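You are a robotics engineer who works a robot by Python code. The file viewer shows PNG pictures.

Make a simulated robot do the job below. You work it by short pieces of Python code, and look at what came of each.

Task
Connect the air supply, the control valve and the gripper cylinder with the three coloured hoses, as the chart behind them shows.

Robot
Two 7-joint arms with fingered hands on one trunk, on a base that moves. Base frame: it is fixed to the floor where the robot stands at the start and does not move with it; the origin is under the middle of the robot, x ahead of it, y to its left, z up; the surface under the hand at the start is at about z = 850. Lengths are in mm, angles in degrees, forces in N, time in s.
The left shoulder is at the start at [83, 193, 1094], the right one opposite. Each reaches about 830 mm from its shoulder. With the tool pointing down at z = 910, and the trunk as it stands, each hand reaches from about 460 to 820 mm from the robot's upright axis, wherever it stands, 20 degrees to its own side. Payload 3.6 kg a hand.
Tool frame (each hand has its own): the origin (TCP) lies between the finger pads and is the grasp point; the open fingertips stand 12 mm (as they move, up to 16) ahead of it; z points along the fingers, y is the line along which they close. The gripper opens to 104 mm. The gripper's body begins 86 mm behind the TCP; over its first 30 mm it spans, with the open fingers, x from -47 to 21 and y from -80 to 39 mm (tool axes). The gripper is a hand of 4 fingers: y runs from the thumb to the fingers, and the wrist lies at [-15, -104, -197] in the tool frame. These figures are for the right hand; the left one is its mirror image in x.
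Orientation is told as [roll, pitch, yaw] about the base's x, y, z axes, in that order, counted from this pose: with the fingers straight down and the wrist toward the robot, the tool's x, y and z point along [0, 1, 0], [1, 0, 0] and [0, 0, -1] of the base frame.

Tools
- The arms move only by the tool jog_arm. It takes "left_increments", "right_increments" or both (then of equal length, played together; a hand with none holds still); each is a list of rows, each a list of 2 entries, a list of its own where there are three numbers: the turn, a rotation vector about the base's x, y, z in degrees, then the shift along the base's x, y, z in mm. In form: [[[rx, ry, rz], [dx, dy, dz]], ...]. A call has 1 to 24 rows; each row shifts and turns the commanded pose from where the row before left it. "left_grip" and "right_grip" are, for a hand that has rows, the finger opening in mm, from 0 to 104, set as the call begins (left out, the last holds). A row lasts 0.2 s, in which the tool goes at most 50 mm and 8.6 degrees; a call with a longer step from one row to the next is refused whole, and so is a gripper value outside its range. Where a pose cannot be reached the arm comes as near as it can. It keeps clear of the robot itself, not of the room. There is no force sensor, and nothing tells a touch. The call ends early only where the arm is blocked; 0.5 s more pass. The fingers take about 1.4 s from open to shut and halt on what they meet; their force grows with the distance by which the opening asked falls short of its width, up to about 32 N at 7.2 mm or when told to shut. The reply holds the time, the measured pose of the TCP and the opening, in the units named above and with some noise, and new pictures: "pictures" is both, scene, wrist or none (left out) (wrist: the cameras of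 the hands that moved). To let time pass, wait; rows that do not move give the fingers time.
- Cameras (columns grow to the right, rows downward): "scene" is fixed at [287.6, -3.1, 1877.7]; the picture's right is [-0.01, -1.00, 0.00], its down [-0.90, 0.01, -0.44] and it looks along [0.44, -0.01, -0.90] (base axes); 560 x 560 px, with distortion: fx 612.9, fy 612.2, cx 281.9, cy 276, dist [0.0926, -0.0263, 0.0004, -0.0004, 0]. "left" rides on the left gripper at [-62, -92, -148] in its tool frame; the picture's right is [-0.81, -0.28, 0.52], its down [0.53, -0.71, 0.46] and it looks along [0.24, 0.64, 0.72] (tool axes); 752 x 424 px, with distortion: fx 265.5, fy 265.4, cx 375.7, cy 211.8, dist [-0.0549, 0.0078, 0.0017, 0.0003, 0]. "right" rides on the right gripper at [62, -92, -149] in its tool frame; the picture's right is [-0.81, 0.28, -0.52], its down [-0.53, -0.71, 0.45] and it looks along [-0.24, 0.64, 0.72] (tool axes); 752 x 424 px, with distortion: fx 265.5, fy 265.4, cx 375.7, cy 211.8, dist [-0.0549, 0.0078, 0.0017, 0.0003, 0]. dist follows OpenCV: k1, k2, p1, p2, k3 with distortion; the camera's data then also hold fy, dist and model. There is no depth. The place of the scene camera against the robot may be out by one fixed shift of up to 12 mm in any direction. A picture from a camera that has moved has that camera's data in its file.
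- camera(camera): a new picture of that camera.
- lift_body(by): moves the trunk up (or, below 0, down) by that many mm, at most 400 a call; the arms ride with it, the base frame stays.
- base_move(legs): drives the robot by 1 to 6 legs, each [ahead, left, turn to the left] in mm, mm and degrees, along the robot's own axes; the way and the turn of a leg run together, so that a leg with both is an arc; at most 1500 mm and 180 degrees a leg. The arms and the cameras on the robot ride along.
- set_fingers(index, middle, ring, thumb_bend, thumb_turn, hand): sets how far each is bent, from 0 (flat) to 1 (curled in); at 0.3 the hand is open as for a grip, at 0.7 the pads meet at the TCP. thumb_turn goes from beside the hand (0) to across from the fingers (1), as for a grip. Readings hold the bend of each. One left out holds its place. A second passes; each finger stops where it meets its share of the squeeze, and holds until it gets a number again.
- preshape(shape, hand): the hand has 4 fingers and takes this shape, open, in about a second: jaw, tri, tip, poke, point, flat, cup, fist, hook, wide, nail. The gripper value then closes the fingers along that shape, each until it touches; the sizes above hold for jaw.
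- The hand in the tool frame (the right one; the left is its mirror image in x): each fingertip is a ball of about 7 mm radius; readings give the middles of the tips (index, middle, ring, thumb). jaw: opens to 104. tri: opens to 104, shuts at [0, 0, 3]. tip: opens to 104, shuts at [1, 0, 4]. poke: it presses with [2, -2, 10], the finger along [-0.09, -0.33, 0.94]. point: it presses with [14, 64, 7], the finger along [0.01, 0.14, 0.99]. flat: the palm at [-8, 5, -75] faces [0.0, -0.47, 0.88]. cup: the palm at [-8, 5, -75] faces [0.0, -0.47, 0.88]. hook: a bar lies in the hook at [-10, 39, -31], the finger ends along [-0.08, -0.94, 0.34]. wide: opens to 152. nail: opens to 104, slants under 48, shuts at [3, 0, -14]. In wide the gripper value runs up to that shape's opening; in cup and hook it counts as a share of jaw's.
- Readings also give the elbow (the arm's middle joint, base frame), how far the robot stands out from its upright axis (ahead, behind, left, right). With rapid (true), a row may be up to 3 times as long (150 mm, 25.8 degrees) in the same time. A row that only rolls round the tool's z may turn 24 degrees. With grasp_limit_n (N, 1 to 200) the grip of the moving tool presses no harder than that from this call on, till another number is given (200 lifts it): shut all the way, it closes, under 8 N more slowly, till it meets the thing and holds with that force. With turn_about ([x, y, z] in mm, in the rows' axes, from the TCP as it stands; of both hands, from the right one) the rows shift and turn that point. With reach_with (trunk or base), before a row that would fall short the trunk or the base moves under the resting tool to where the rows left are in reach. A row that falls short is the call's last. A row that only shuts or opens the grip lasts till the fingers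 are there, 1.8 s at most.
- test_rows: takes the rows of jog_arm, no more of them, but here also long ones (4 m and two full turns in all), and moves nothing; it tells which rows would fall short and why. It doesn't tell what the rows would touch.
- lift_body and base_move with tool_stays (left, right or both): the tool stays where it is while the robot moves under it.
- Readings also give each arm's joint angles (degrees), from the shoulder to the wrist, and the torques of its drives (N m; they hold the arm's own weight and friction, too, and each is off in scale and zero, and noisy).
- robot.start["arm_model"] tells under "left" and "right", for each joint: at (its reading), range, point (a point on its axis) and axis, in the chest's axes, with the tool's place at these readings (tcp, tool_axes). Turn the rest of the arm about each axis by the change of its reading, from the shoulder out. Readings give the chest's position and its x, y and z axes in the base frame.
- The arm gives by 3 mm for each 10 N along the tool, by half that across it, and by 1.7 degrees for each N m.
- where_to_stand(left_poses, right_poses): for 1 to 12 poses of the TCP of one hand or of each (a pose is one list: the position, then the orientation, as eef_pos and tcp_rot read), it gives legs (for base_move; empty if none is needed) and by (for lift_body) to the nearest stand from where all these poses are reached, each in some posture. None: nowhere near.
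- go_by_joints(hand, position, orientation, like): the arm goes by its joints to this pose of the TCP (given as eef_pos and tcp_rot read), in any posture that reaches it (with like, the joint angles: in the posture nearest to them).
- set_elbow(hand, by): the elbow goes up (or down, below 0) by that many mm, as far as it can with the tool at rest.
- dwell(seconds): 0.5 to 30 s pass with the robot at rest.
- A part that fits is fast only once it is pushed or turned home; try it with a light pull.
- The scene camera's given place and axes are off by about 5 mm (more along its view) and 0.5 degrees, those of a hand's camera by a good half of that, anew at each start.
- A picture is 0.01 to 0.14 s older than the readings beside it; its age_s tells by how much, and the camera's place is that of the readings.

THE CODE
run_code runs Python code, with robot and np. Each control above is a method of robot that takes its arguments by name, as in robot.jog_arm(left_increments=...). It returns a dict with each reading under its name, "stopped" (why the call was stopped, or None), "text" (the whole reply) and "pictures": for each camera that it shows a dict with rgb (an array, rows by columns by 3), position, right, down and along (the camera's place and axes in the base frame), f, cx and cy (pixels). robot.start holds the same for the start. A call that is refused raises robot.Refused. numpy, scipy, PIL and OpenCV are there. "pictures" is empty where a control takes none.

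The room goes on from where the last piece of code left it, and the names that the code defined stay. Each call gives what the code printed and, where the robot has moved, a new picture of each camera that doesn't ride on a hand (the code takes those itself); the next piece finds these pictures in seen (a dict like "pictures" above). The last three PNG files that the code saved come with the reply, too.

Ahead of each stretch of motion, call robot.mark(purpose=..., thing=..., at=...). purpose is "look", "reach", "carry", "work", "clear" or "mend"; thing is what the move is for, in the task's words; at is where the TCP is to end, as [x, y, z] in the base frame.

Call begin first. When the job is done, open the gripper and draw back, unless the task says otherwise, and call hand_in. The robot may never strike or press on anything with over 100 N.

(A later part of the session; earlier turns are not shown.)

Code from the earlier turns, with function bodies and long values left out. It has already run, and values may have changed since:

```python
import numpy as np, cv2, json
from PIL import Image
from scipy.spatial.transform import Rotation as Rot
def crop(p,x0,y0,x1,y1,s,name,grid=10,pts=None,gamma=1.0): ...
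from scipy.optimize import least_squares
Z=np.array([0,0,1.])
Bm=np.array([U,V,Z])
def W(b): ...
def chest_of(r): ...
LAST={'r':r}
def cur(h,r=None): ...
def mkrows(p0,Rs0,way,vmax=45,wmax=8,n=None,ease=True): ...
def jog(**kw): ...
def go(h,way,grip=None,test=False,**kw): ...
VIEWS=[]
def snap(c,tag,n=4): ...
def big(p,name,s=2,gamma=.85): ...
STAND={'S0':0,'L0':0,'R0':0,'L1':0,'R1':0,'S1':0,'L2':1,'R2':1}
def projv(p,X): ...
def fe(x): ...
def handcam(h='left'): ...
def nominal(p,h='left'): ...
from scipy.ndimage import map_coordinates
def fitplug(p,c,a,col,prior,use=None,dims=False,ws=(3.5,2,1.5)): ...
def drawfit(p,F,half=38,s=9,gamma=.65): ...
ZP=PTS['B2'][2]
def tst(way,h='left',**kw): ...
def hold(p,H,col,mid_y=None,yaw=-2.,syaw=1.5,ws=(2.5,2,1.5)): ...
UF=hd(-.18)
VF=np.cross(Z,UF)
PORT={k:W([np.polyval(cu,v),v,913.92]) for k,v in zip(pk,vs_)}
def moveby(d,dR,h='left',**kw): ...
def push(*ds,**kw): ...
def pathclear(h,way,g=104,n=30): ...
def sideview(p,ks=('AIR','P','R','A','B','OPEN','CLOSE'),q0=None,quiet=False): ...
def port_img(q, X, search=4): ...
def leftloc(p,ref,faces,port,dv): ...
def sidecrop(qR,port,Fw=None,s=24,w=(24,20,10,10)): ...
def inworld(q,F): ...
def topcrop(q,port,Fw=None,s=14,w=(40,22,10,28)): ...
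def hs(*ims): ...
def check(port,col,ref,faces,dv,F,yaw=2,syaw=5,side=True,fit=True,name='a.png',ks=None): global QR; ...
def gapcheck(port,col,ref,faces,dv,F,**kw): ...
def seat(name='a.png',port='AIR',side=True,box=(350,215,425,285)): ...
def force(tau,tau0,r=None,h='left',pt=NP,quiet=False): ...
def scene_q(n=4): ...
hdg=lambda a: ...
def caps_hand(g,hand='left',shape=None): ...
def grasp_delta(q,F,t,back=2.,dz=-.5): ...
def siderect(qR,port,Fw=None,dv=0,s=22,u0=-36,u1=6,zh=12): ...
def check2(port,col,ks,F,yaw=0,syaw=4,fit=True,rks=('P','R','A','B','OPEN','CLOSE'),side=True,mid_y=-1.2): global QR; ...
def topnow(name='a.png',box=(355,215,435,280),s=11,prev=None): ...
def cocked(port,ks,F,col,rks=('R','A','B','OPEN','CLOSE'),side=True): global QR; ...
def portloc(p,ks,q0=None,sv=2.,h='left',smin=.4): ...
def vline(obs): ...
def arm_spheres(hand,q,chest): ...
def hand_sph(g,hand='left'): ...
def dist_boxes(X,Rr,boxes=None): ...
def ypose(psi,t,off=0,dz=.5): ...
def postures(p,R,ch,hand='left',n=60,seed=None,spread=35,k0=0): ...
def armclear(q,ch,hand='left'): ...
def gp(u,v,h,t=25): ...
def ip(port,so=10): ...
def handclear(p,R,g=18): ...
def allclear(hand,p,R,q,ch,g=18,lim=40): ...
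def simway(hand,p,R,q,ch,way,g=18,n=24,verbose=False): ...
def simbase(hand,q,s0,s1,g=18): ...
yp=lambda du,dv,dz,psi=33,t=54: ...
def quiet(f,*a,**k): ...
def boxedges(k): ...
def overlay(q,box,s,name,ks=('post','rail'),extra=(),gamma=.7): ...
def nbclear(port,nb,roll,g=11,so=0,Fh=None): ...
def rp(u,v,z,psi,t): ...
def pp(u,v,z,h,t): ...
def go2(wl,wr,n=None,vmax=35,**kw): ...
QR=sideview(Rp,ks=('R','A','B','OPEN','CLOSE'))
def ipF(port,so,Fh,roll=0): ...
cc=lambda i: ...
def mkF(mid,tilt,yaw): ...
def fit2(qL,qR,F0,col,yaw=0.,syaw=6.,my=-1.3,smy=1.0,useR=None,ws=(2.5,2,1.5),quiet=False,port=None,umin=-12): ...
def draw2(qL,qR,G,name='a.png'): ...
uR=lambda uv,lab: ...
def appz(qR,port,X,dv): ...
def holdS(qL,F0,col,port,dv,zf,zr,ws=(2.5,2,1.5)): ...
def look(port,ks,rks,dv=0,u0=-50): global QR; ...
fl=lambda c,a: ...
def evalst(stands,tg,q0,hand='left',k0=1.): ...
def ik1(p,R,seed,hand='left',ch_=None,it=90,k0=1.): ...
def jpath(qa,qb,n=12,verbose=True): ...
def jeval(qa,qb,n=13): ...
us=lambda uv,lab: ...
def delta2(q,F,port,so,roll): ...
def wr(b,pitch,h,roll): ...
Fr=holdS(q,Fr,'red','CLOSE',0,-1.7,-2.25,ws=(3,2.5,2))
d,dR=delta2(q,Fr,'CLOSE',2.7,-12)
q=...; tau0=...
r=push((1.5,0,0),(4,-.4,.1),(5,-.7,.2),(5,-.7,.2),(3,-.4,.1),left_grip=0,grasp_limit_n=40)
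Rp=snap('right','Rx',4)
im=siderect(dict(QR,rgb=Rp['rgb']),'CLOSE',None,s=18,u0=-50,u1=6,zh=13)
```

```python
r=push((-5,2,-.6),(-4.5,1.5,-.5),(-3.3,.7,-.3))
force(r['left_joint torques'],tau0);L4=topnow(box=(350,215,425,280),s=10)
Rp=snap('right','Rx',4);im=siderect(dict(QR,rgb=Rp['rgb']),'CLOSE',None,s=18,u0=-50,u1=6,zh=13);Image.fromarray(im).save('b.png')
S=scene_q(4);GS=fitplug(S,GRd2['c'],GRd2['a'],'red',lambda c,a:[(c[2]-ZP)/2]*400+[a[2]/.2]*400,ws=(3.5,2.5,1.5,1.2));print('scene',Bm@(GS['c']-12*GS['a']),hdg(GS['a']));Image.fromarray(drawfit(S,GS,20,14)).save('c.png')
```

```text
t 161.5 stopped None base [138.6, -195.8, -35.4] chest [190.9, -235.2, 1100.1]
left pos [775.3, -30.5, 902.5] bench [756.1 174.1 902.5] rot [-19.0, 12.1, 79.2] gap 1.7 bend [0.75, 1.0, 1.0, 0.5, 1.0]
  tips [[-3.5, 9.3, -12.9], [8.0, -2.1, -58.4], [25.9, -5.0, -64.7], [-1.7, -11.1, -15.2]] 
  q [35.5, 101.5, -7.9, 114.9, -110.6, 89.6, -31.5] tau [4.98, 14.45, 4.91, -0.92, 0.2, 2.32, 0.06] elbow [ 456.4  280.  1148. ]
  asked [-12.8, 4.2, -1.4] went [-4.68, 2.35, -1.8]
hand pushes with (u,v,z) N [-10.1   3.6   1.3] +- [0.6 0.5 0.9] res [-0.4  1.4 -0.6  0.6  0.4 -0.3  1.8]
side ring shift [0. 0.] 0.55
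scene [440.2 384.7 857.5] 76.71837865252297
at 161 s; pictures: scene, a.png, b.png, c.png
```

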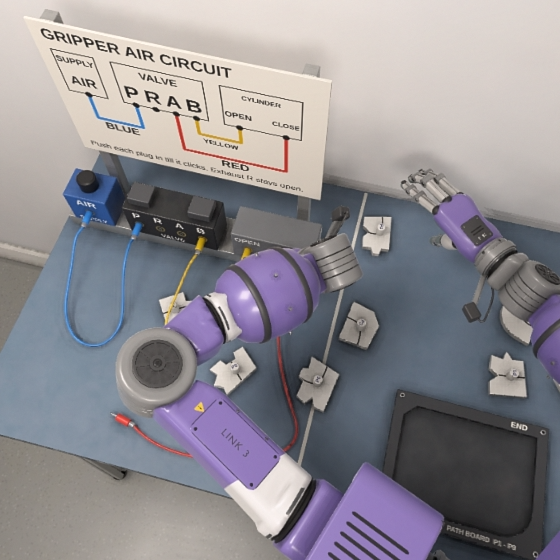

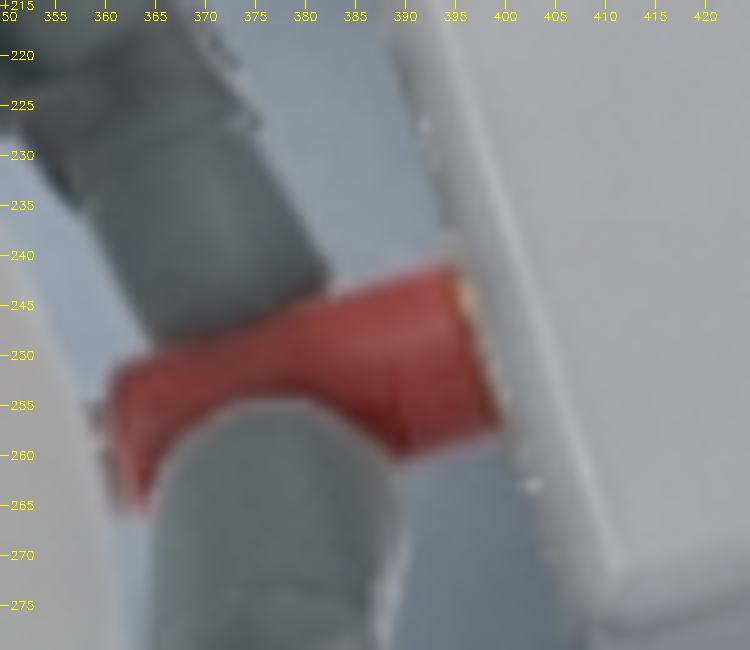

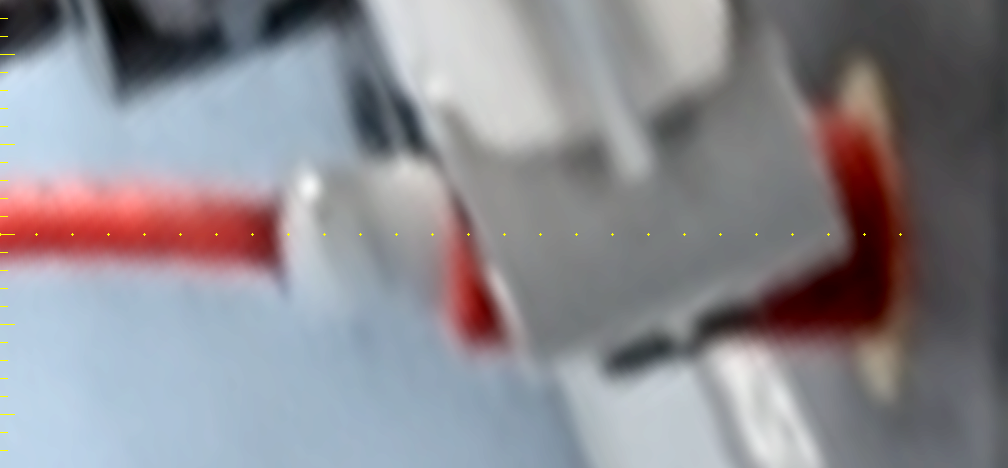

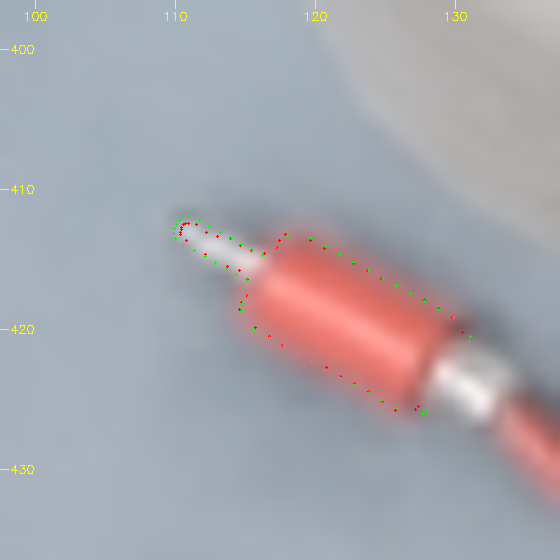

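```python
robot.mark(purpose='clear',thing='red hose plug in port CLOSE',at=[float(x) for x in cur('left')[0]+W([-30,20,50])])
r=push((0,0,0),left_grip=22);print(r['left_finger_gap'])
p0,R0_=cur('left');qn=np.array(r['left_joint angles']);ch=chest_of(r)
g2=gp(440.2,384.7,76.7,22);off=W([1.8,2,0])
way=[(p0+W([-4,-3,24]),R0_),(p0+W([-28,15,52]),R0_),wr([645,280,975],0,25,-8),wr([520,360,950],0,60,-3),(g2[0]-off+W([8,-3,50]),g2[1]),(g2[0]-off+Z*15,g2[1])]
simway('left',p0,R0_,qn,ch,way+[g2],g=22,n=12,verbose=True);print(tst(way+[g2],vmax=38))
```

```text
t 163.0 stopped None base [138.3, -195.7, -35.3] chest [189.5, -233.9, 1100.1]
left pos [774.3, -28.4, 902.4] bench [754.6 175.9 902.4] rot [-18.6, 12.0, 79.7] gap 23.1 bend [0.71, 0.93, 0.95, 0.5, 1.0]
  tips [[-2.4, 19.0, -14.0], [8.0, -3.0, -48.0], [24.8, -7.8, -55.6], [-1.7, -19.9, -15.3]] 
  q [36.0, 101.7, -8.6, 115.0, -110.3, 89.8, -31.4] tau [7.46, 13.85, 7.52, -0.84, -0.63, 0.32, 0.06] elbow [ 457.1  280.5 1149. ]
  asked [0, 0, 0] went [-1.52, 1.76, -0.1]
23.1
   [739.0, 181.0, 940.0] [46.0, 109.0, -16.0, 117.0, -104.0, 88.0, -33.0] {'cyl': 23}
   [711.0, 208.0, 956.0] [55.0, 116.0, -27.0, 120.0, -100.0, 86.0, -32.0] {}
   [682.0, 241.0, 958.0] [61.0, 121.0, -36.0, 123.0, -99.0, 85.0, -27.0] {}
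   [653.0, 274.0, 960.0] [65.0, 126.0, -43.0, 124.0, -99.0, 85.0, -23.0] {}
   [625.0, 294.0, 956.0] [67.0, 128.0, -47.0, 125.0, -98.0, 86.0, -18.0] {}
   [597.0, 313.0, 950.0] [69.0, 130.0, -52.0, 125.0, -97.0, 88.0, -14.0] {}
   [569.0, 331.0, 945.0] [70.0, 131.0, -56.0, 125.0, -96.0, 89.0, -9.0] {}
   [541.0, 349.0, 939.0] [71.0, 133.0, -60.0, 124.0, -95.0, 90.0, -6.0] {}
   [510.0, 364.0, 929.0] [71.0, 134.0, -65.0, 123.0, -94.0, 90.0, -1.0] {}
   [475.0, 373.0, 909.0] [71.0, 134.0, -72.0, 124.0, -94.0, 88.0, 4.0] {}
   [444.0, 380.0, 886.0] [70.0, 134.0, -78.0, 123.0, -94.0, 86.0, 10.0] {}
   [439.0, 385.0, 843.0] [69.0, 129.0, -84.0, 121.0, -98.0, 80.0, 14.0] {'table': 0}
margin 13 q [69.0, 129.0, -84.0, 121.0, -98.0, 80.0, 14.0] {'cyl': 23, 'table': 0}
(14, 'every row is in reach')
at 163 s; pictures: scene
```

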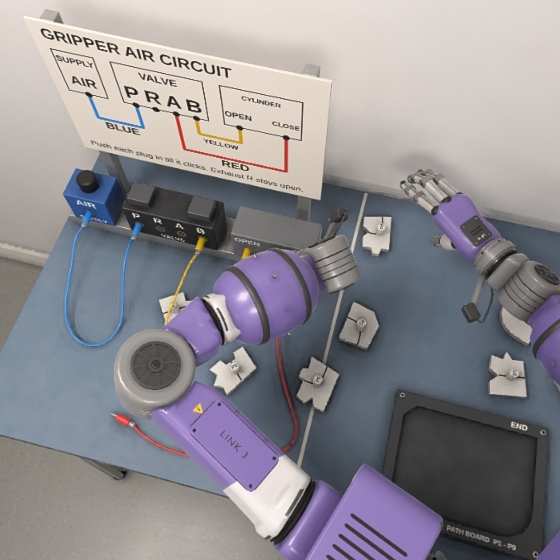

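```python
robot.mark(purpose='reach',thing='free plug of the red hose',at=[float(x) for x in g2[0]])
r=go('left',way,vmax=38,grasp_limit_n=5)
Lp=snap('left','Lr5',4);q=nominal(Lp)
us=lambda uv,lab:(((uv[:,0]-381)**2+(uv[:,1]-279)**2>16.5**2)&(uv[:,0]>361))*1.
G=fitplug(q,GS['c']+W([2,1,0]),GS['a'],'red',lambda c,a:[(c[2]-ZP)/2]*400+[a[2]/.2]*400,use=us,ws=(4,3,2,1.5));print(Bm@(G['c']-12*G['a']),hdg(G['a']),G['rms'],G['n'])
d,dR=grasp_delta(q,G,22,back=2.5);print('   delta',Bm@d,Rot.from_matrix(dR).as_rotvec(degrees=True))
Rp=snap('right','Rx',6);Image.fromarray(hs(drawfit(q,G,36,10),crop(Rp,30,30,160,190,5,None,10,gamma=.65))).save('a.png')
```

```text
t 166.2 stopped None base [138.3, -195.7, -35.3] chest [189.5, -233.8, 1100.3]
left pos [521.4, 256.4, 858.9] bench [435.8 384.3 858.9] rot [-21.7, 0.1, 151.3] gap 22.9 bend [0.71, 0.93, 0.95, 0.5, 1.0]
  tips [[-2.4, 19.0, -14.0], [8.0, -3.0, -48.0], [24.8, -7.8, -55.6], [-1.6, -18.7, -14.3]] 
  q [66.8, 131.8, -81.7, 122.8, -96.1, 79.3, 12.3] tau [-1.47, 12.45, 4.6, -1.25, -0.32, 0.85, 0.08] elbow [ 318.9  270.4 1247.6]
[442.1 385.8 857.5] 76.16465900777787 0.09684722743272114 33
   delta [  4.1   1.  -14.6] [ 0.3  0.  -0.4]
at 166 s; pictures: scene, a.png
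```

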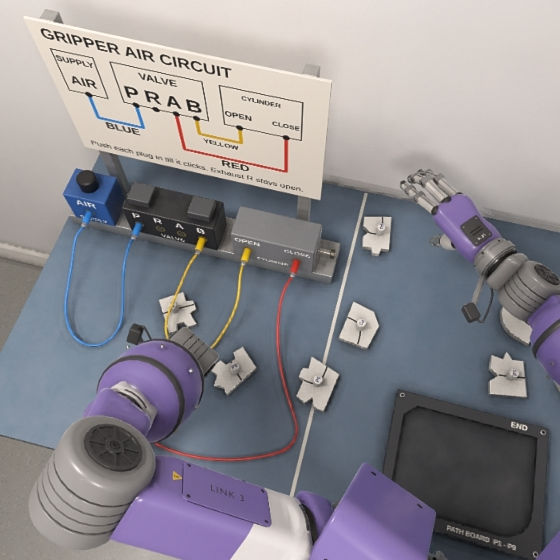

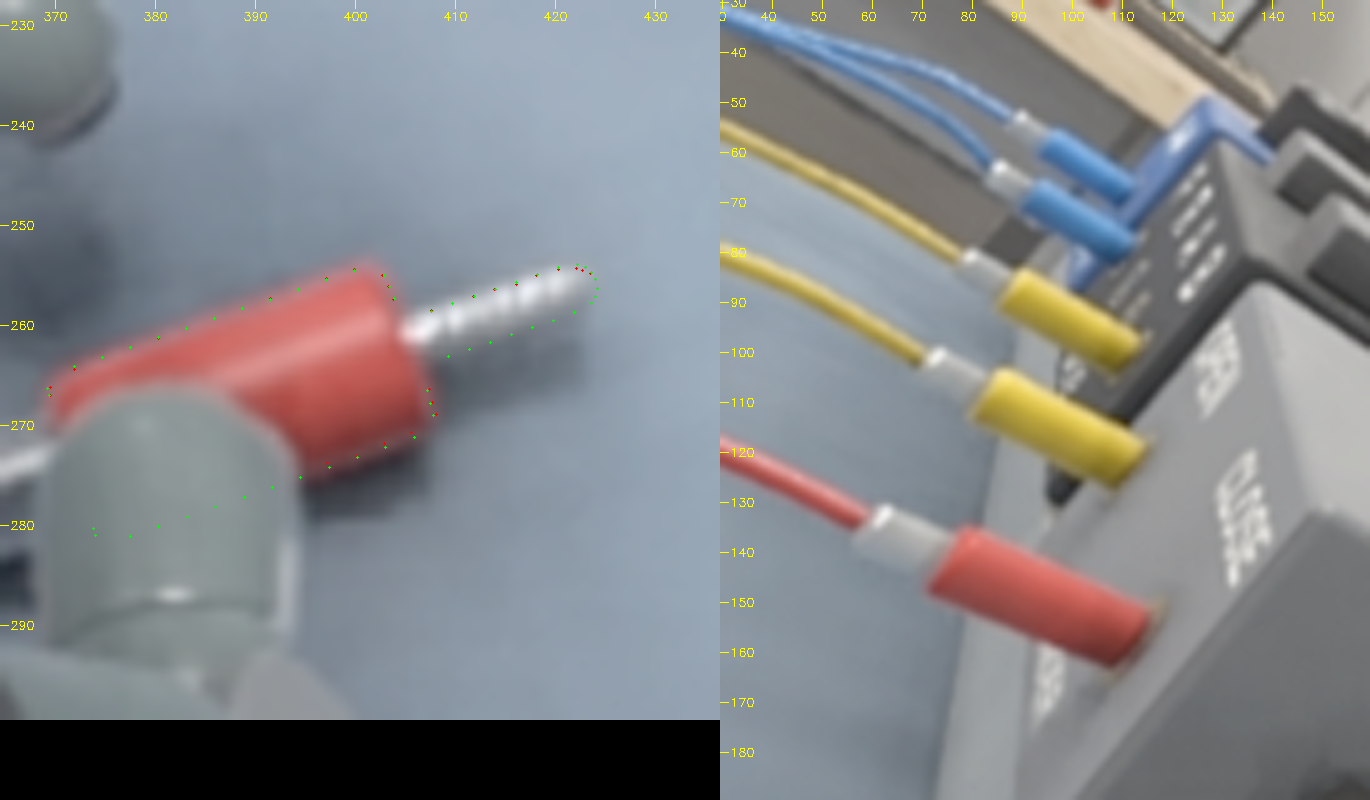

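```python
tau0=np.array(LAST['r']['left_joint torques'])
r=push((3.2,.8,-4),(1,.2,-7),(0,0,-4.6));force(r['left_joint torques'],tau0)
L1=snap('left','Lr6',3)
r=push((0,0,0),left_grip=0,grasp_limit_n=5);force(r['left_joint torques'],tau0)
L2=snap('left','Lr7',3);Image.fromarray(hs(crop(L1,340,215,430,295,9,None,gamma=.7),crop(L2,340,215,430,295,9,None,gamma=.7))).save('a.png')
```

```text
t 167.1 stopped None base [138.3, -195.7, -35.3] chest [189.5, -234.0, 1100.3]
left pos [526.8, 254.8, 844.1] bench [441.4 384.2 844.1] rot [-21.8, 0.1, 151.3] gap 23.0 bend [0.72, 0.93, 0.95, 0.5, 1.0]
  tips [[-2.4, 19.0, -14.0], [8.0, -3.0, -48.0], [24.8, -7.8, -55.6], [-1.6, -18.7, -14.3]] 
  q [66.2, 129.1, -82.4, 121.7, -97.1, 78.5, 13.9] tau [-1.08, 12.1, 3.44, -1.3, -0.27, 0.62, 0.07] elbow [ 331.9  276.4 1239.1]
  asked [4.2, 1.0, -15.6] went [5.63, -0.13, -14.8]
hand pushes with (u,v,z) N [-1.1  1.8 -4.1] +- [0.5 0.8 1.1] res [ 1.2  0.7 -0.5  0.1  0.1 -0.3  0.4]
t 167.8 stopped None base [138.3, -195.7, -35.3] chest [189.5, -233.9, 1100.3]
left pos [526.3, 254.9, 843.9] bench [440.9 384.1 843.9] rot [-21.7, 0.1, 151.3] gap 11.9 bend [0.74, 0.93, 0.95, 0.5, 1.0]
  tips [[-4.2, 11.2, -13.5], [8.0, -3.0, -48.0], [24.8, -7.8, -55.6], [-3.6, -14.1, -14.9]] 
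  q [66.2, 129.2, -82.5, 121.7, -97.1, 78.4, 13.9] tau [-0.79, 11.48, 3.94, -1.62, -0.18, 0.68, 0.04] elbow [ 328.3  275.4 1239.9]
  asked [0, 0, 0] went [-0.51, -0.03, -0.2]
hand pushes with (u,v,z) N [-0.6  0.9 -3. ] +- [0.5 0.8 1.1] res [ 1.5 -0.5 -0.  -1.3  0.5  0.3 -0.1]
at 168 s; pictures: scene, a.png
```

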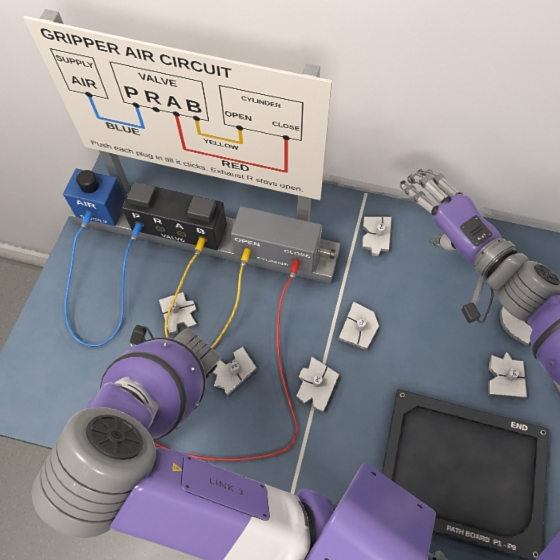

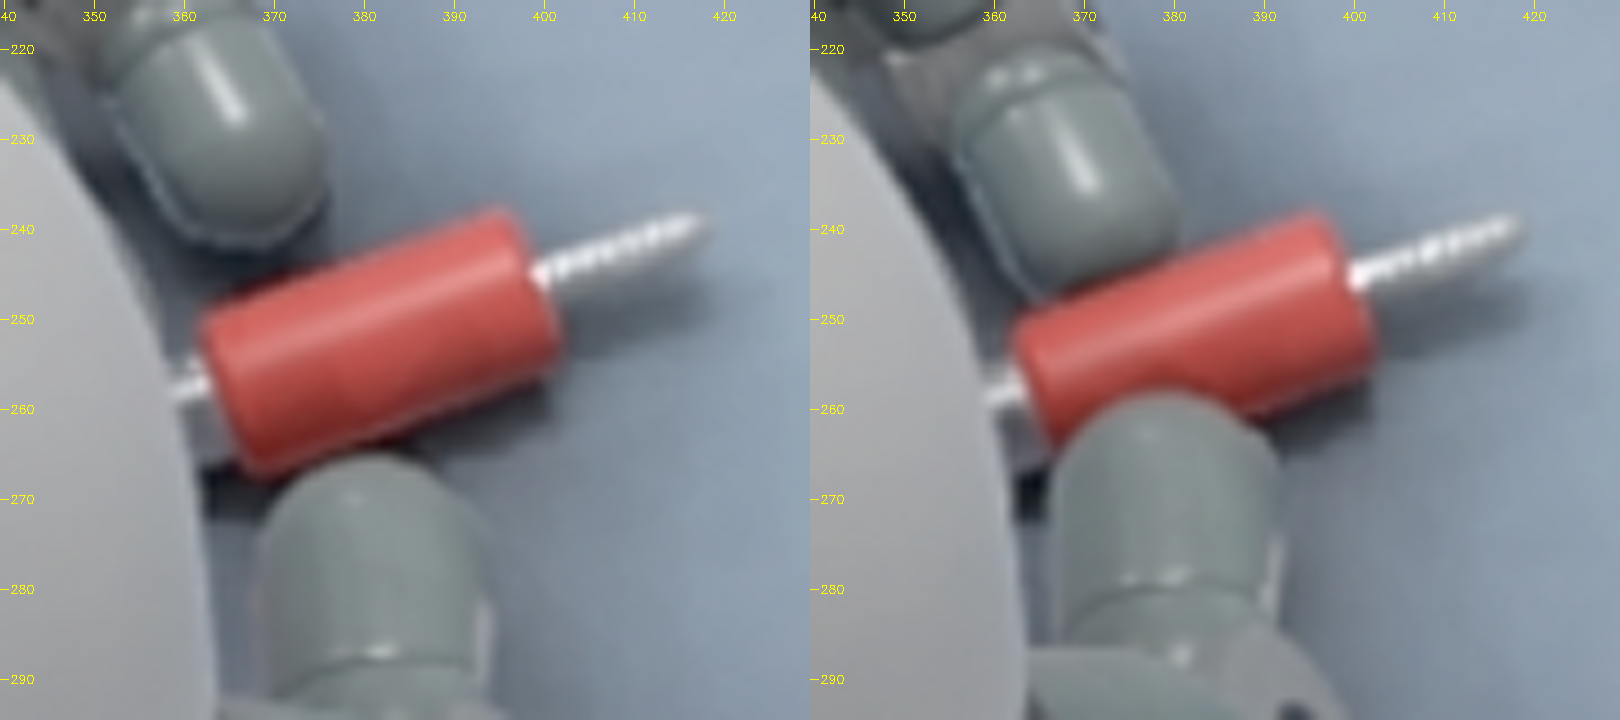

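```python
Fr=mkF((-5.5,-.8,-10.6),20.5,-1.5);p0,R0_=cur('left');ch=chest_of(LAST['r']);qn=np.array(LAST['r']['left_joint angles'])
ROLL=-23;print(nbclear('A','B',ROLL,so=13.6,Fh=Fr)[0],nbclear('A','B',ROLL,so=0,Fh=Fr)[0],nbclear('A','B',ROLL,g=22,so=0,Fh=Fr)[0],nbclear('A','P',ROLL,g=22,so=0,Fh=Fr)[0])
tA=ipF('A',14,Fr,ROLL);tA=(tA[0]+W([0,1,1.5]),tA[1])
way=[(p0+Z*40,R0_),wr([510,410,955],8,52,-8),wr([620,415,975],10,20,-18),wr([700,398,950],5,4,-22),tA]
simway('left',p0,R0_,qn,ch,way,g=10,n=12)
robot.mark(purpose='carry',thing='red hose plug to valve port A',at=[float(x) for x in tA[0]])
rows=[[[0,0,0],[0,0,5.]],[[0,0,0],[0,0,8.]]]+mkrows(p0+Z*13,R0_,way,vmax=30);t=robot.test_rows(left_increments=rows)['text'];print(len(rows),t[:60])
if t.startswith('every'):
    r=jog(left_increments=rows,left_grip=0,grasp_limit_n=12)
    q=look('A',('A','R'),('R','A'));big(q,'b.png',gamma=.7);crop(QR,20,20,160,140,7,'c.png',10,gamma=.65)
```

```text
9.1 6.8 6.5 11.0
margin 6 q [96.0, 110.0, -71.0, 84.0, -95.0, 68.0, -80.0] {'valve': 33}
16 every row is in reach
left fingertips at the last pose, as n
t 171.5 stopped None base [138.3, -195.7, -35.3] chest [188.8, -233.7, 1100.9]
left pos [804.3, 183.1, 903.8] bench [728.  387.8 903.8] rot [-19.9, 23.2, 76.3] gap 5.2 bend [0.75, 1.0, 1.0, 0.5, 1.0]
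  tips [[-3.8, 7.8, -12.9], [8.1, -1.7, -58.7], [25.1, -3.2, -64.6], [-2.7, -12.4, -14.3]] 
  q [75.8, 113.5, -62.3, 84.4, -86.4, 58.6, -79.2] tau [2.24, 13.93, 7.09, -2.2, -0.39, -0.25, 0.08] elbow [ 373.2  302.1 1175.1]
rings [0.87, 0.92] err [-0.07, 0.01, 0.07, -0.01] vo [-0.3  0.3 -0.5] sd [0.28, 0.23, 0.78]
Traceback (most recent call last):
  File "code61", line 9, in sideview
    q=resect(p,o,'right',sv=3.,sr=.08)
  File "code32", line 7, in resect
    s=least_squares(f,np.zeros(6));q=corr(p,t+'x',vo=s.x);STAND.pop(t+'x')
  File "code32", line 6, in <lambda>
    f=lambda x:np.r_[((projv(corr(p,t+'x',vo=x),X)-uv)/.2).ravel(),x[:3]/sv,x[3:]/sr]
                       ~~~~~^^^^^^^^^^^^^^^^^^^^^^
  File "code16", line 6, in projv
    Xc=(np.asarray(X,float)-p['position'])@Rc(p);n=Xc[...,:2]/np.maximum(Xc[...,2:],1e-3);x,y=n[...,0],n[...,1];r2=np.minimum(x*x+y*y,9);k=p['dist'];f=1+k[0]*r2+k[1]*r2**2
        ~~~~~~~~~~~~~~~~~~~^~~~~~~~~~~~~~
ValueError: operands could not be broadcast together with shapes (0,) (3,)
at 172 s; pictures: scene
```

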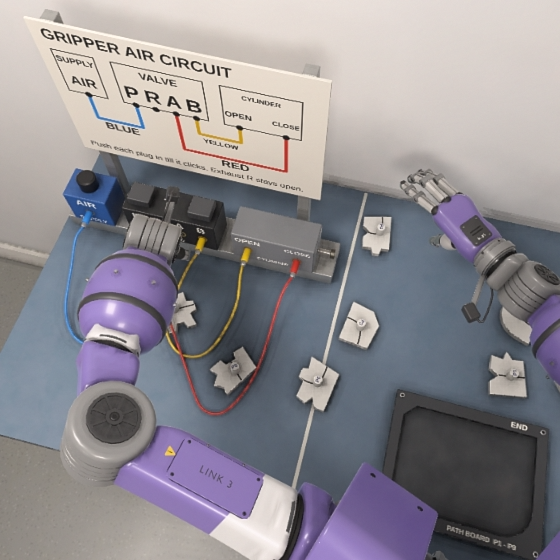

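```python
STAND.pop('Rx',None)
Lp=snap('left','Lx');q=portloc(Lp,('A','R'));Rp=snap('right','Rx',8)
big(q,'b.png',gamma=.7);crop(Rp,50,35,150,125,11,'c.png',10,gamma=.65)
```

```text
rings [0.88, 0.92] err [-0.07, 0.02, 0.07, -0.02] vo [-0.4  0.3 -0.4] sd [0.28, 0.23, 0.78]
at 172 s; pictures: b.png, c.png
```

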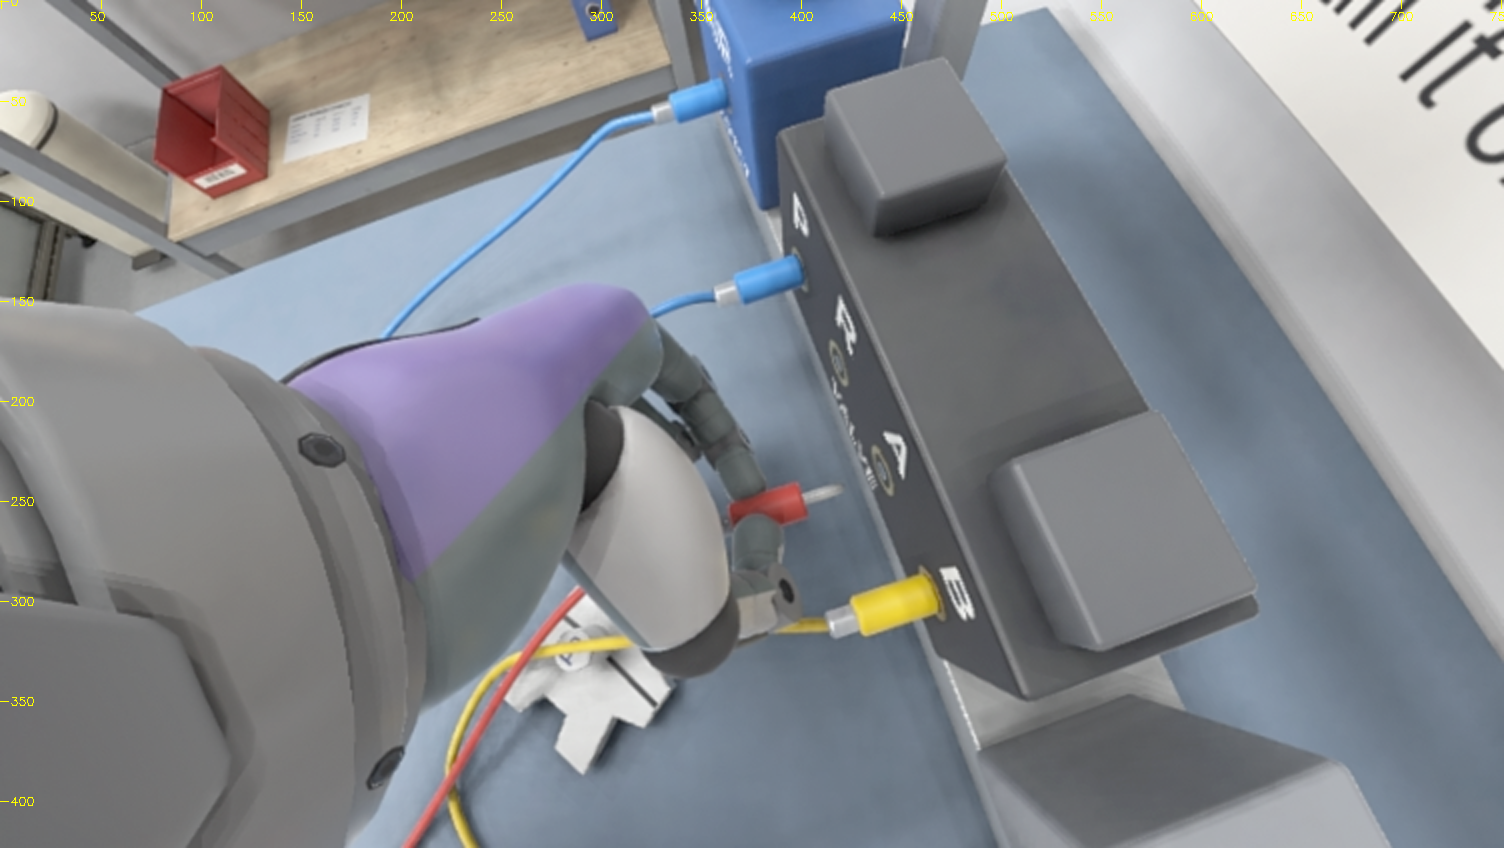

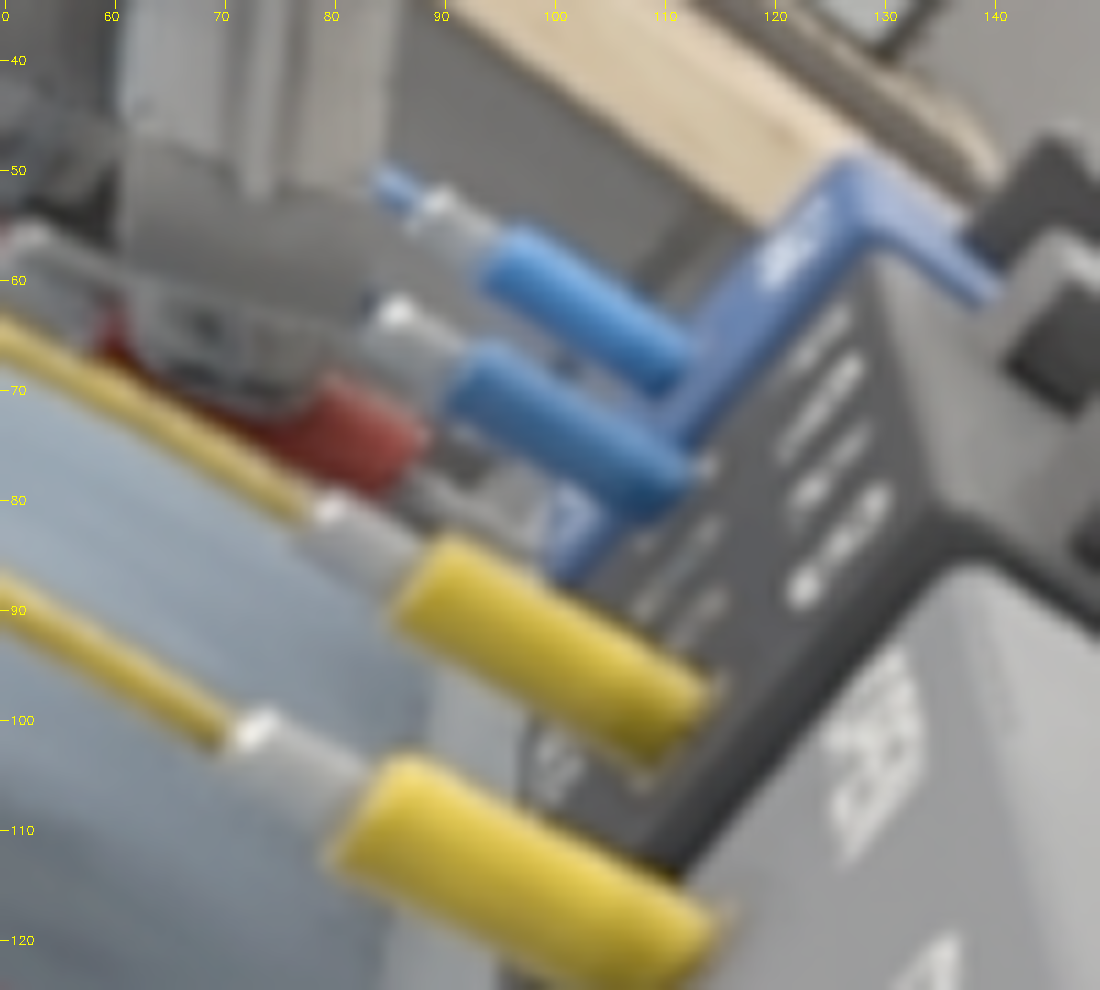

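```python
Rref=[v for v in VIEWS if v['tag']=='Ry2'][0];QREF=sideview(Rref,ks=('R','A','B','OPEN','CLOSE'))
def imshift(ref,p,box=(116,52,150,112)):
    x0,y0,x1,y1=box;g0=cv2.GaussianBlur(ref['rgb'].astype(np.float32).mean(2),(0,0),.6);g1=cv2.GaussianBlur(p['rgb'].astype(np.float32).mean(2),(0,0),.6)
    yy,xx=np.mgrid[y0:y1,x0:x1];t=g0[yy,xx].ravel()
    def f(s):
        I=map_coordinates(g1,[yy+s[1],xx+s[0]],order=3).ravel();A=np.c_[t,np.ones(len(t)),xx.ravel(),yy.ravel()];return (A@np.linalg.lstsq(A,I,rcond=None)[0]-I)/6
    s=least_squares(f,[0,0],loss='soft_l1',diff_step=None,x_scale=1,jac=lambda s:np.stack([(f(s+e*.05)-f(s-e*.05))/.1 for e in np.eye(2)],1));return s.x,6*np.std(s.fun)
def sideA(Rp,port='A',s=22,u0=-50,u1=4,zh=13,dv=0):
    global QR
    sh,e=imshift(Rref,Rp);print('side shift',np.round(sh,2).tolist(),'rms %.1f'%e)
    QR=dict(QREF,rgb=Rp['rgb'],cx=QREF['cx']+sh[0],cy=QREF['cy']+sh[1])
    uu,zz=np.meshgrid(np.arange(u0,u1,1/s),np.arange(zh,-zh,-1/s));X=PORT[port]+VF*dv+uu[...,None]*UF+zz[...,None]*Z;m=projv(QR,X).astype(np.float32)
    im=cv2.remap(QR['rgb'],m[...,0],m[...,1],cv2.INTER_CUBIC).astype(float);im=255*(im/255)**.7;im=np.clip((im-np.percentile(im,1))*240/(np.percentile(im,99.7)-np.percentile(im,1)),0,255).astype(np.uint8)
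    for z in(-6.2,0,6.2):
        for x in range(0,im.shape[1],s):cv2.line(im,(x,int((zh-z)*s)),(x+3,int((zh-z)*s)),(0,255,0),1)
    for u in(0,-10,-20,-30):cv2.line(im,(int((u-u0)*s),0),(int((u-u0)*s),14),(255,255,0),2)
    return im
Image.fromarray(np.vstack([sideA(Rref),sideA(Rp)])).save('a.png')
```

```text
side: n 5 err [[0.24, 0.06], [0.14, -0.22], [-0.28, -0.02], [-0.14, 0.18], [0.08, -0.02]] vo [-1.7 -1.3  0.   0.  -0.  -0. ]
side shift [0.0, 0.0] rms 0.0
side shift [-0.14, -0.14] rms 4.7
at 172 s; pictures: a.png
```

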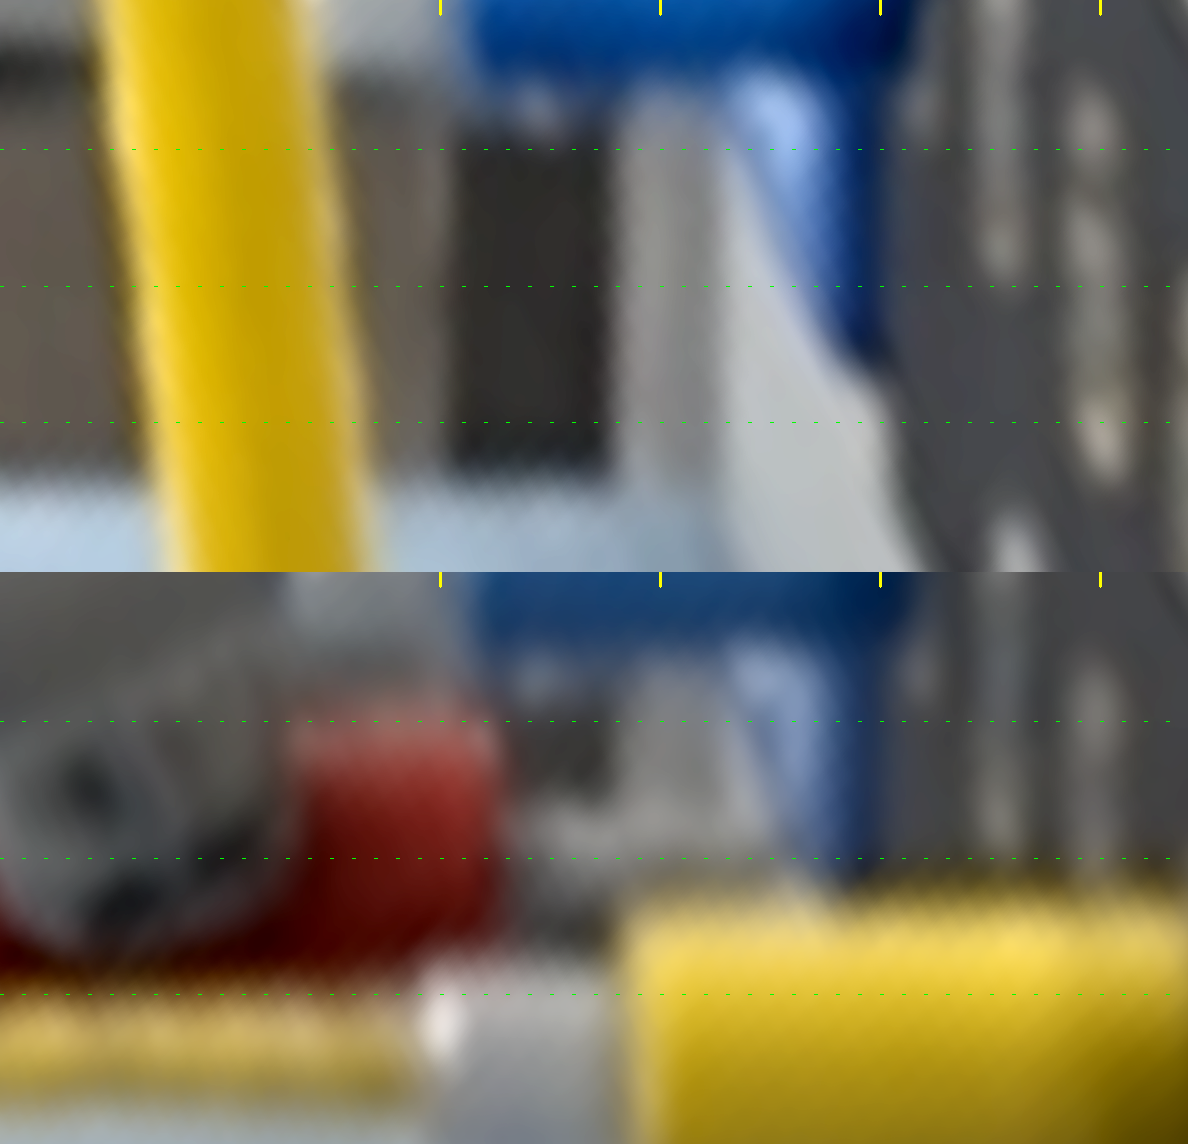

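```python
Image.fromarray(sideA(Rp,u0=-72,s=22)).save('a.png')
G,im=hold(q,Fr,'red',-.8,yaw=-2,syaw=3);Image.fromarray(im).save('b.png');delta2(q,G,'A',0,ROLL)
```

```text
side shift [-0.14, -0.14] rms 4.7
in hand: mid [-5.9 -0.7 -9.7] tip [-29.4  -1.3   0.5] tilt 23.5 yaw -1.4 rms 0.21 n 43 tip px [420.3 243.4]
tip to hole (u,v,z) [14.39, 0.81, 1.31] pin heading -1.0 pitch -2.7
at 172 s; pictures: a.png, b.png
```

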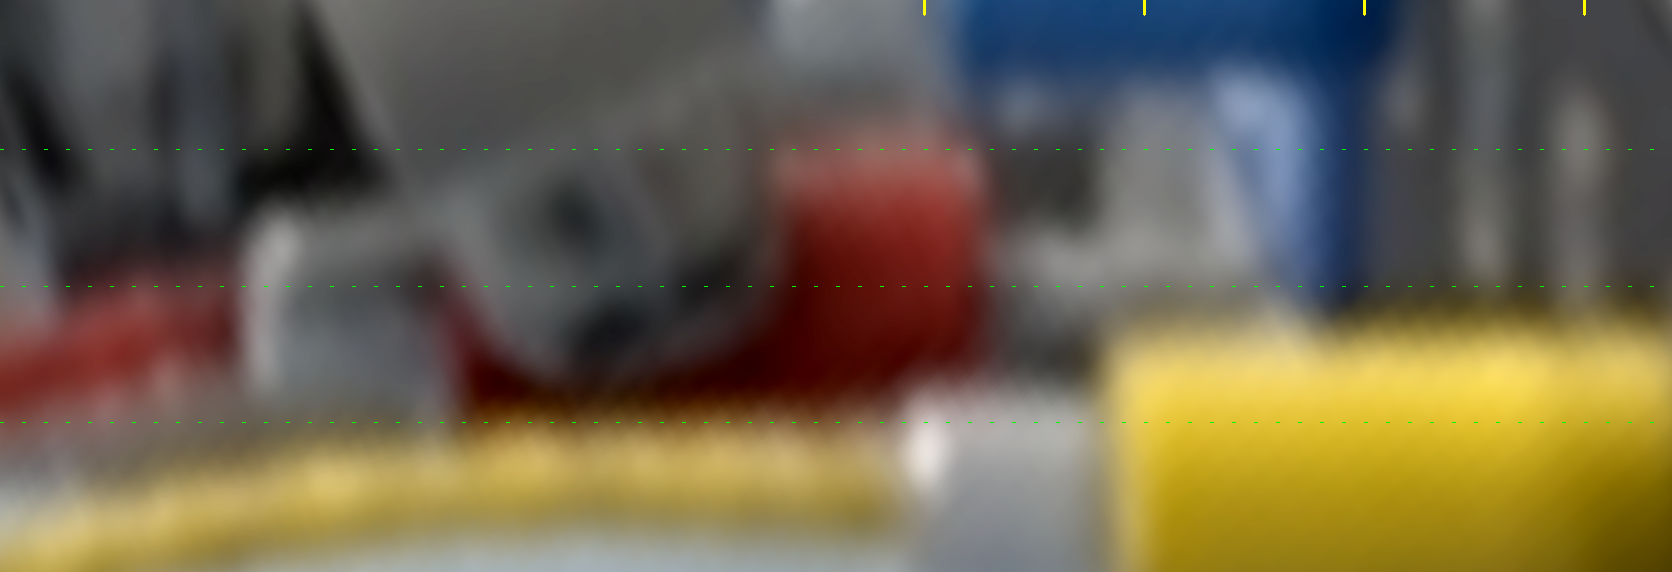

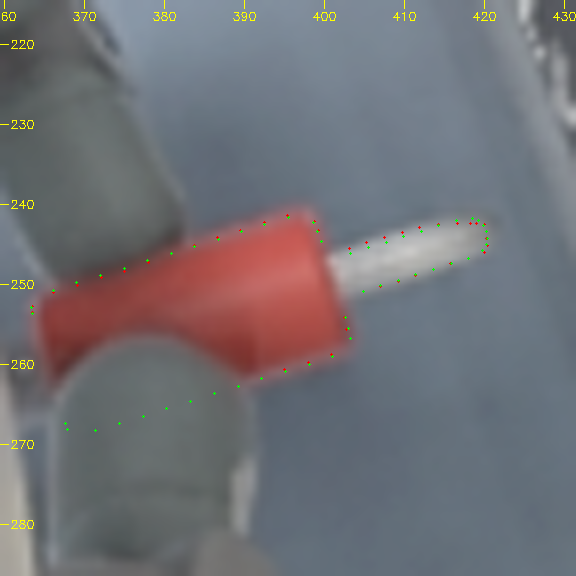

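```python
Fr=holdS(q,Fr,'red','A',0,.6,0.0,ws=(3,2.5,2));d,dR=delta2(q,Fr,'A',2.7,ROLL);print(Bm@d,Rot.from_matrix(dR).as_rotvec(degrees=True))
def lookA():
    Lp=snap('left','Lx');q=portloc(Lp,('A','R'));Rp=snap('right','Rx',8);Image.fromarray(hs(topcrop(q,'A',None,s=12),sideA(Rp,u0=-54))).save('a.png');return q
if np.linalg.norm(d)<14 and Rot.from_matrix(dR).magnitude()<.1:
    robot.mark(purpose='work',thing='red hose plug into valve port A',at=[float(x) for x in ipF('A',-13.6,Fr,ROLL)[0]])
    r=moveby(d,dR,n=3);q=lookA();delta2(q,Fr,'A',0,ROLL);tau0=np.array(r['left_joint torques'])
```

```text
in hand: mid [ -6.2  -1.  -10. ] tip [-30.3  -2.6  -1.4] tilt 19.5 yaw -3.6 rms 0.19 n 44
tip to hole (u,v,z) [14.17, 1.1, -1.17] pin heading -1.5 pitch 1.7
[11.2  0.4 -0.3] [0.6 1.7 1.5]
t 172.4 stopped None base [138.3, -195.7, -35.3] chest [189.1, -233.7, 1100.9]
left pos [816.5, 179.2, 902.6] bench [740.8 387.3 902.6] rot [-18.4, 22.8, 78.4] gap 5.2 bend [0.75, 1.0, 1.0, 0.5, 1.0]
  tips [[-3.8, 7.8, -12.9], [8.1, -1.7, -58.7], [25.1, -3.2, -64.6], [-2.7, -12.4, -14.3]] 
  q [73.8, 110.4, -58.2, 81.1, -88.1, 62.4, -78.2] tau [3.4, 14.42, 7.39, -2.05, -0.41, -0.21, 0.04] elbow [ 385.7  298.9 1163. ]
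rings [0.59, 0.68] err [-0.01, -0.02, 0.01, 0.02] vo [-0.1  0.3 -0.8] sd [0.23, 0.23, 0.77]
side shift [-0.11, -0.22] rms 6.4
tip to hole (u,v,z) [2.64, -0.37, 0.2] pin heading -0.1 pitch 0.3
at 172 s; pictures: scene, a.png
```

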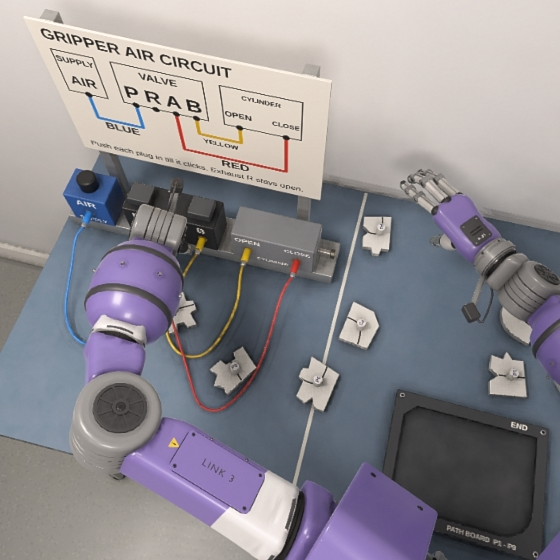

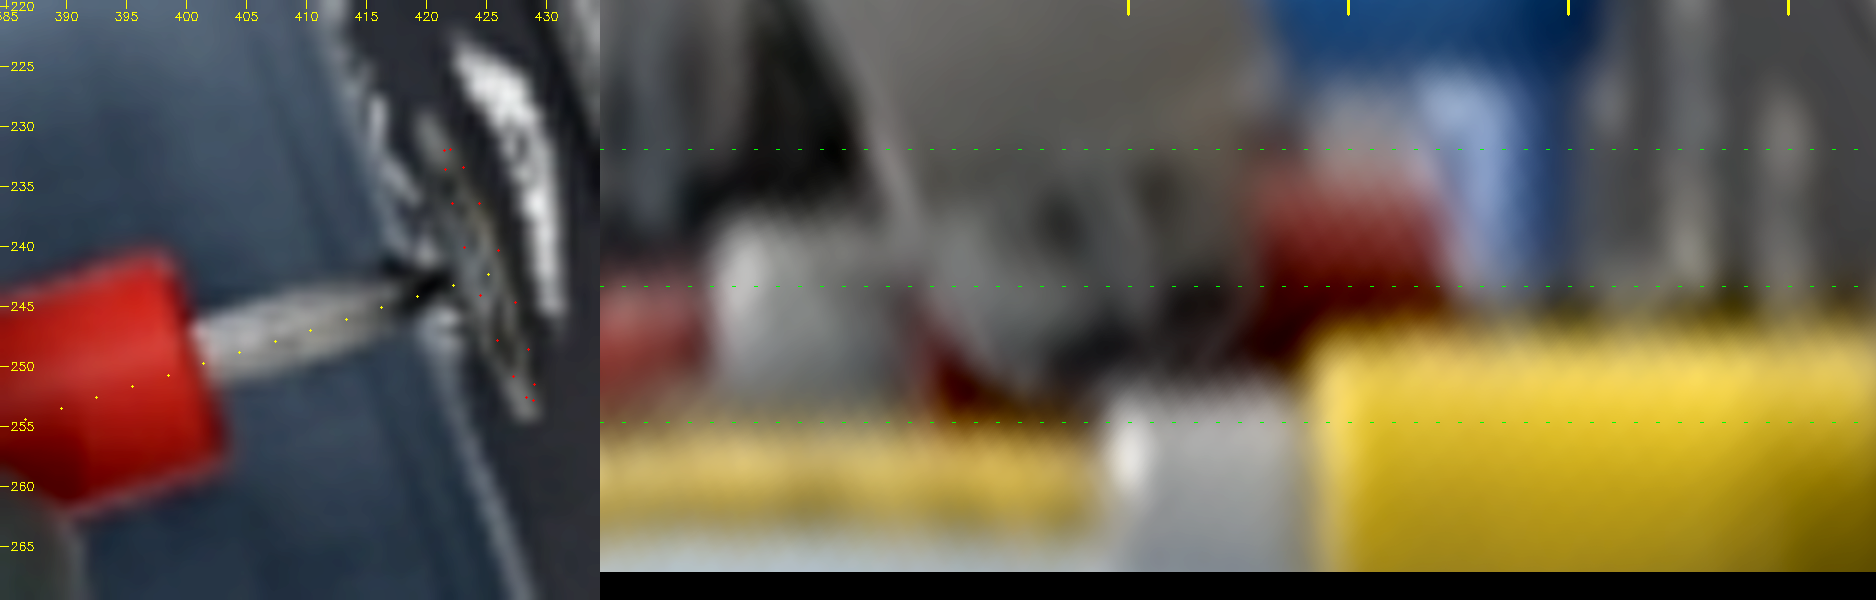

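```python
r=push((1.2,-.2,.55),(3,0,0),(3.5,0,0))
force(r['left_joint torques'],tau0);L1=topnow(box=(360,215,435,280),s=10)
Rp=snap('right','Rx',6);Image.fromarray(sideA(Rp,u0=-54,s=18)).save('b.png')
```

```text
t 173.5 stopped None base [138.3, -195.7, -35.3] chest [189.3, -234.9, 1098.0]
left pos [823.3, 177.2, 903.8] bench [747.9 387.1 903.8] rot [-18.0, 23.0, 78.6] gap 5.2 bend [0.75, 1.0, 1.0, 0.5, 1.0]
  tips [[-3.8, 7.8, -12.9], [8.1, -1.7, -58.7], [25.1, -3.2, -64.6], [-2.7, -12.4, -14.3]] 
  q [74.3, 108.8, -56.1, 79.2, -89.0, 65.1, -78.9] tau [4.14, 13.73, 8.36, -1.54, -0.3, -0.58, 0.14] elbow [ 393.1  299.2 1155.7]
  asked [7.7, -0.2, 0.55] went [7.09, -0.14, 1.2]
hand pushes with (u,v,z) N [ 1.9 -0.8  0.7] +- [0.6 0.5 0.9] res [ 0.4 -0.5  0.4  0.7 -0.4  0.6  1.4]
side shift [0.76, 0.21] rms 7.1
at 173 s; pictures: scene, a.png, b.png
```

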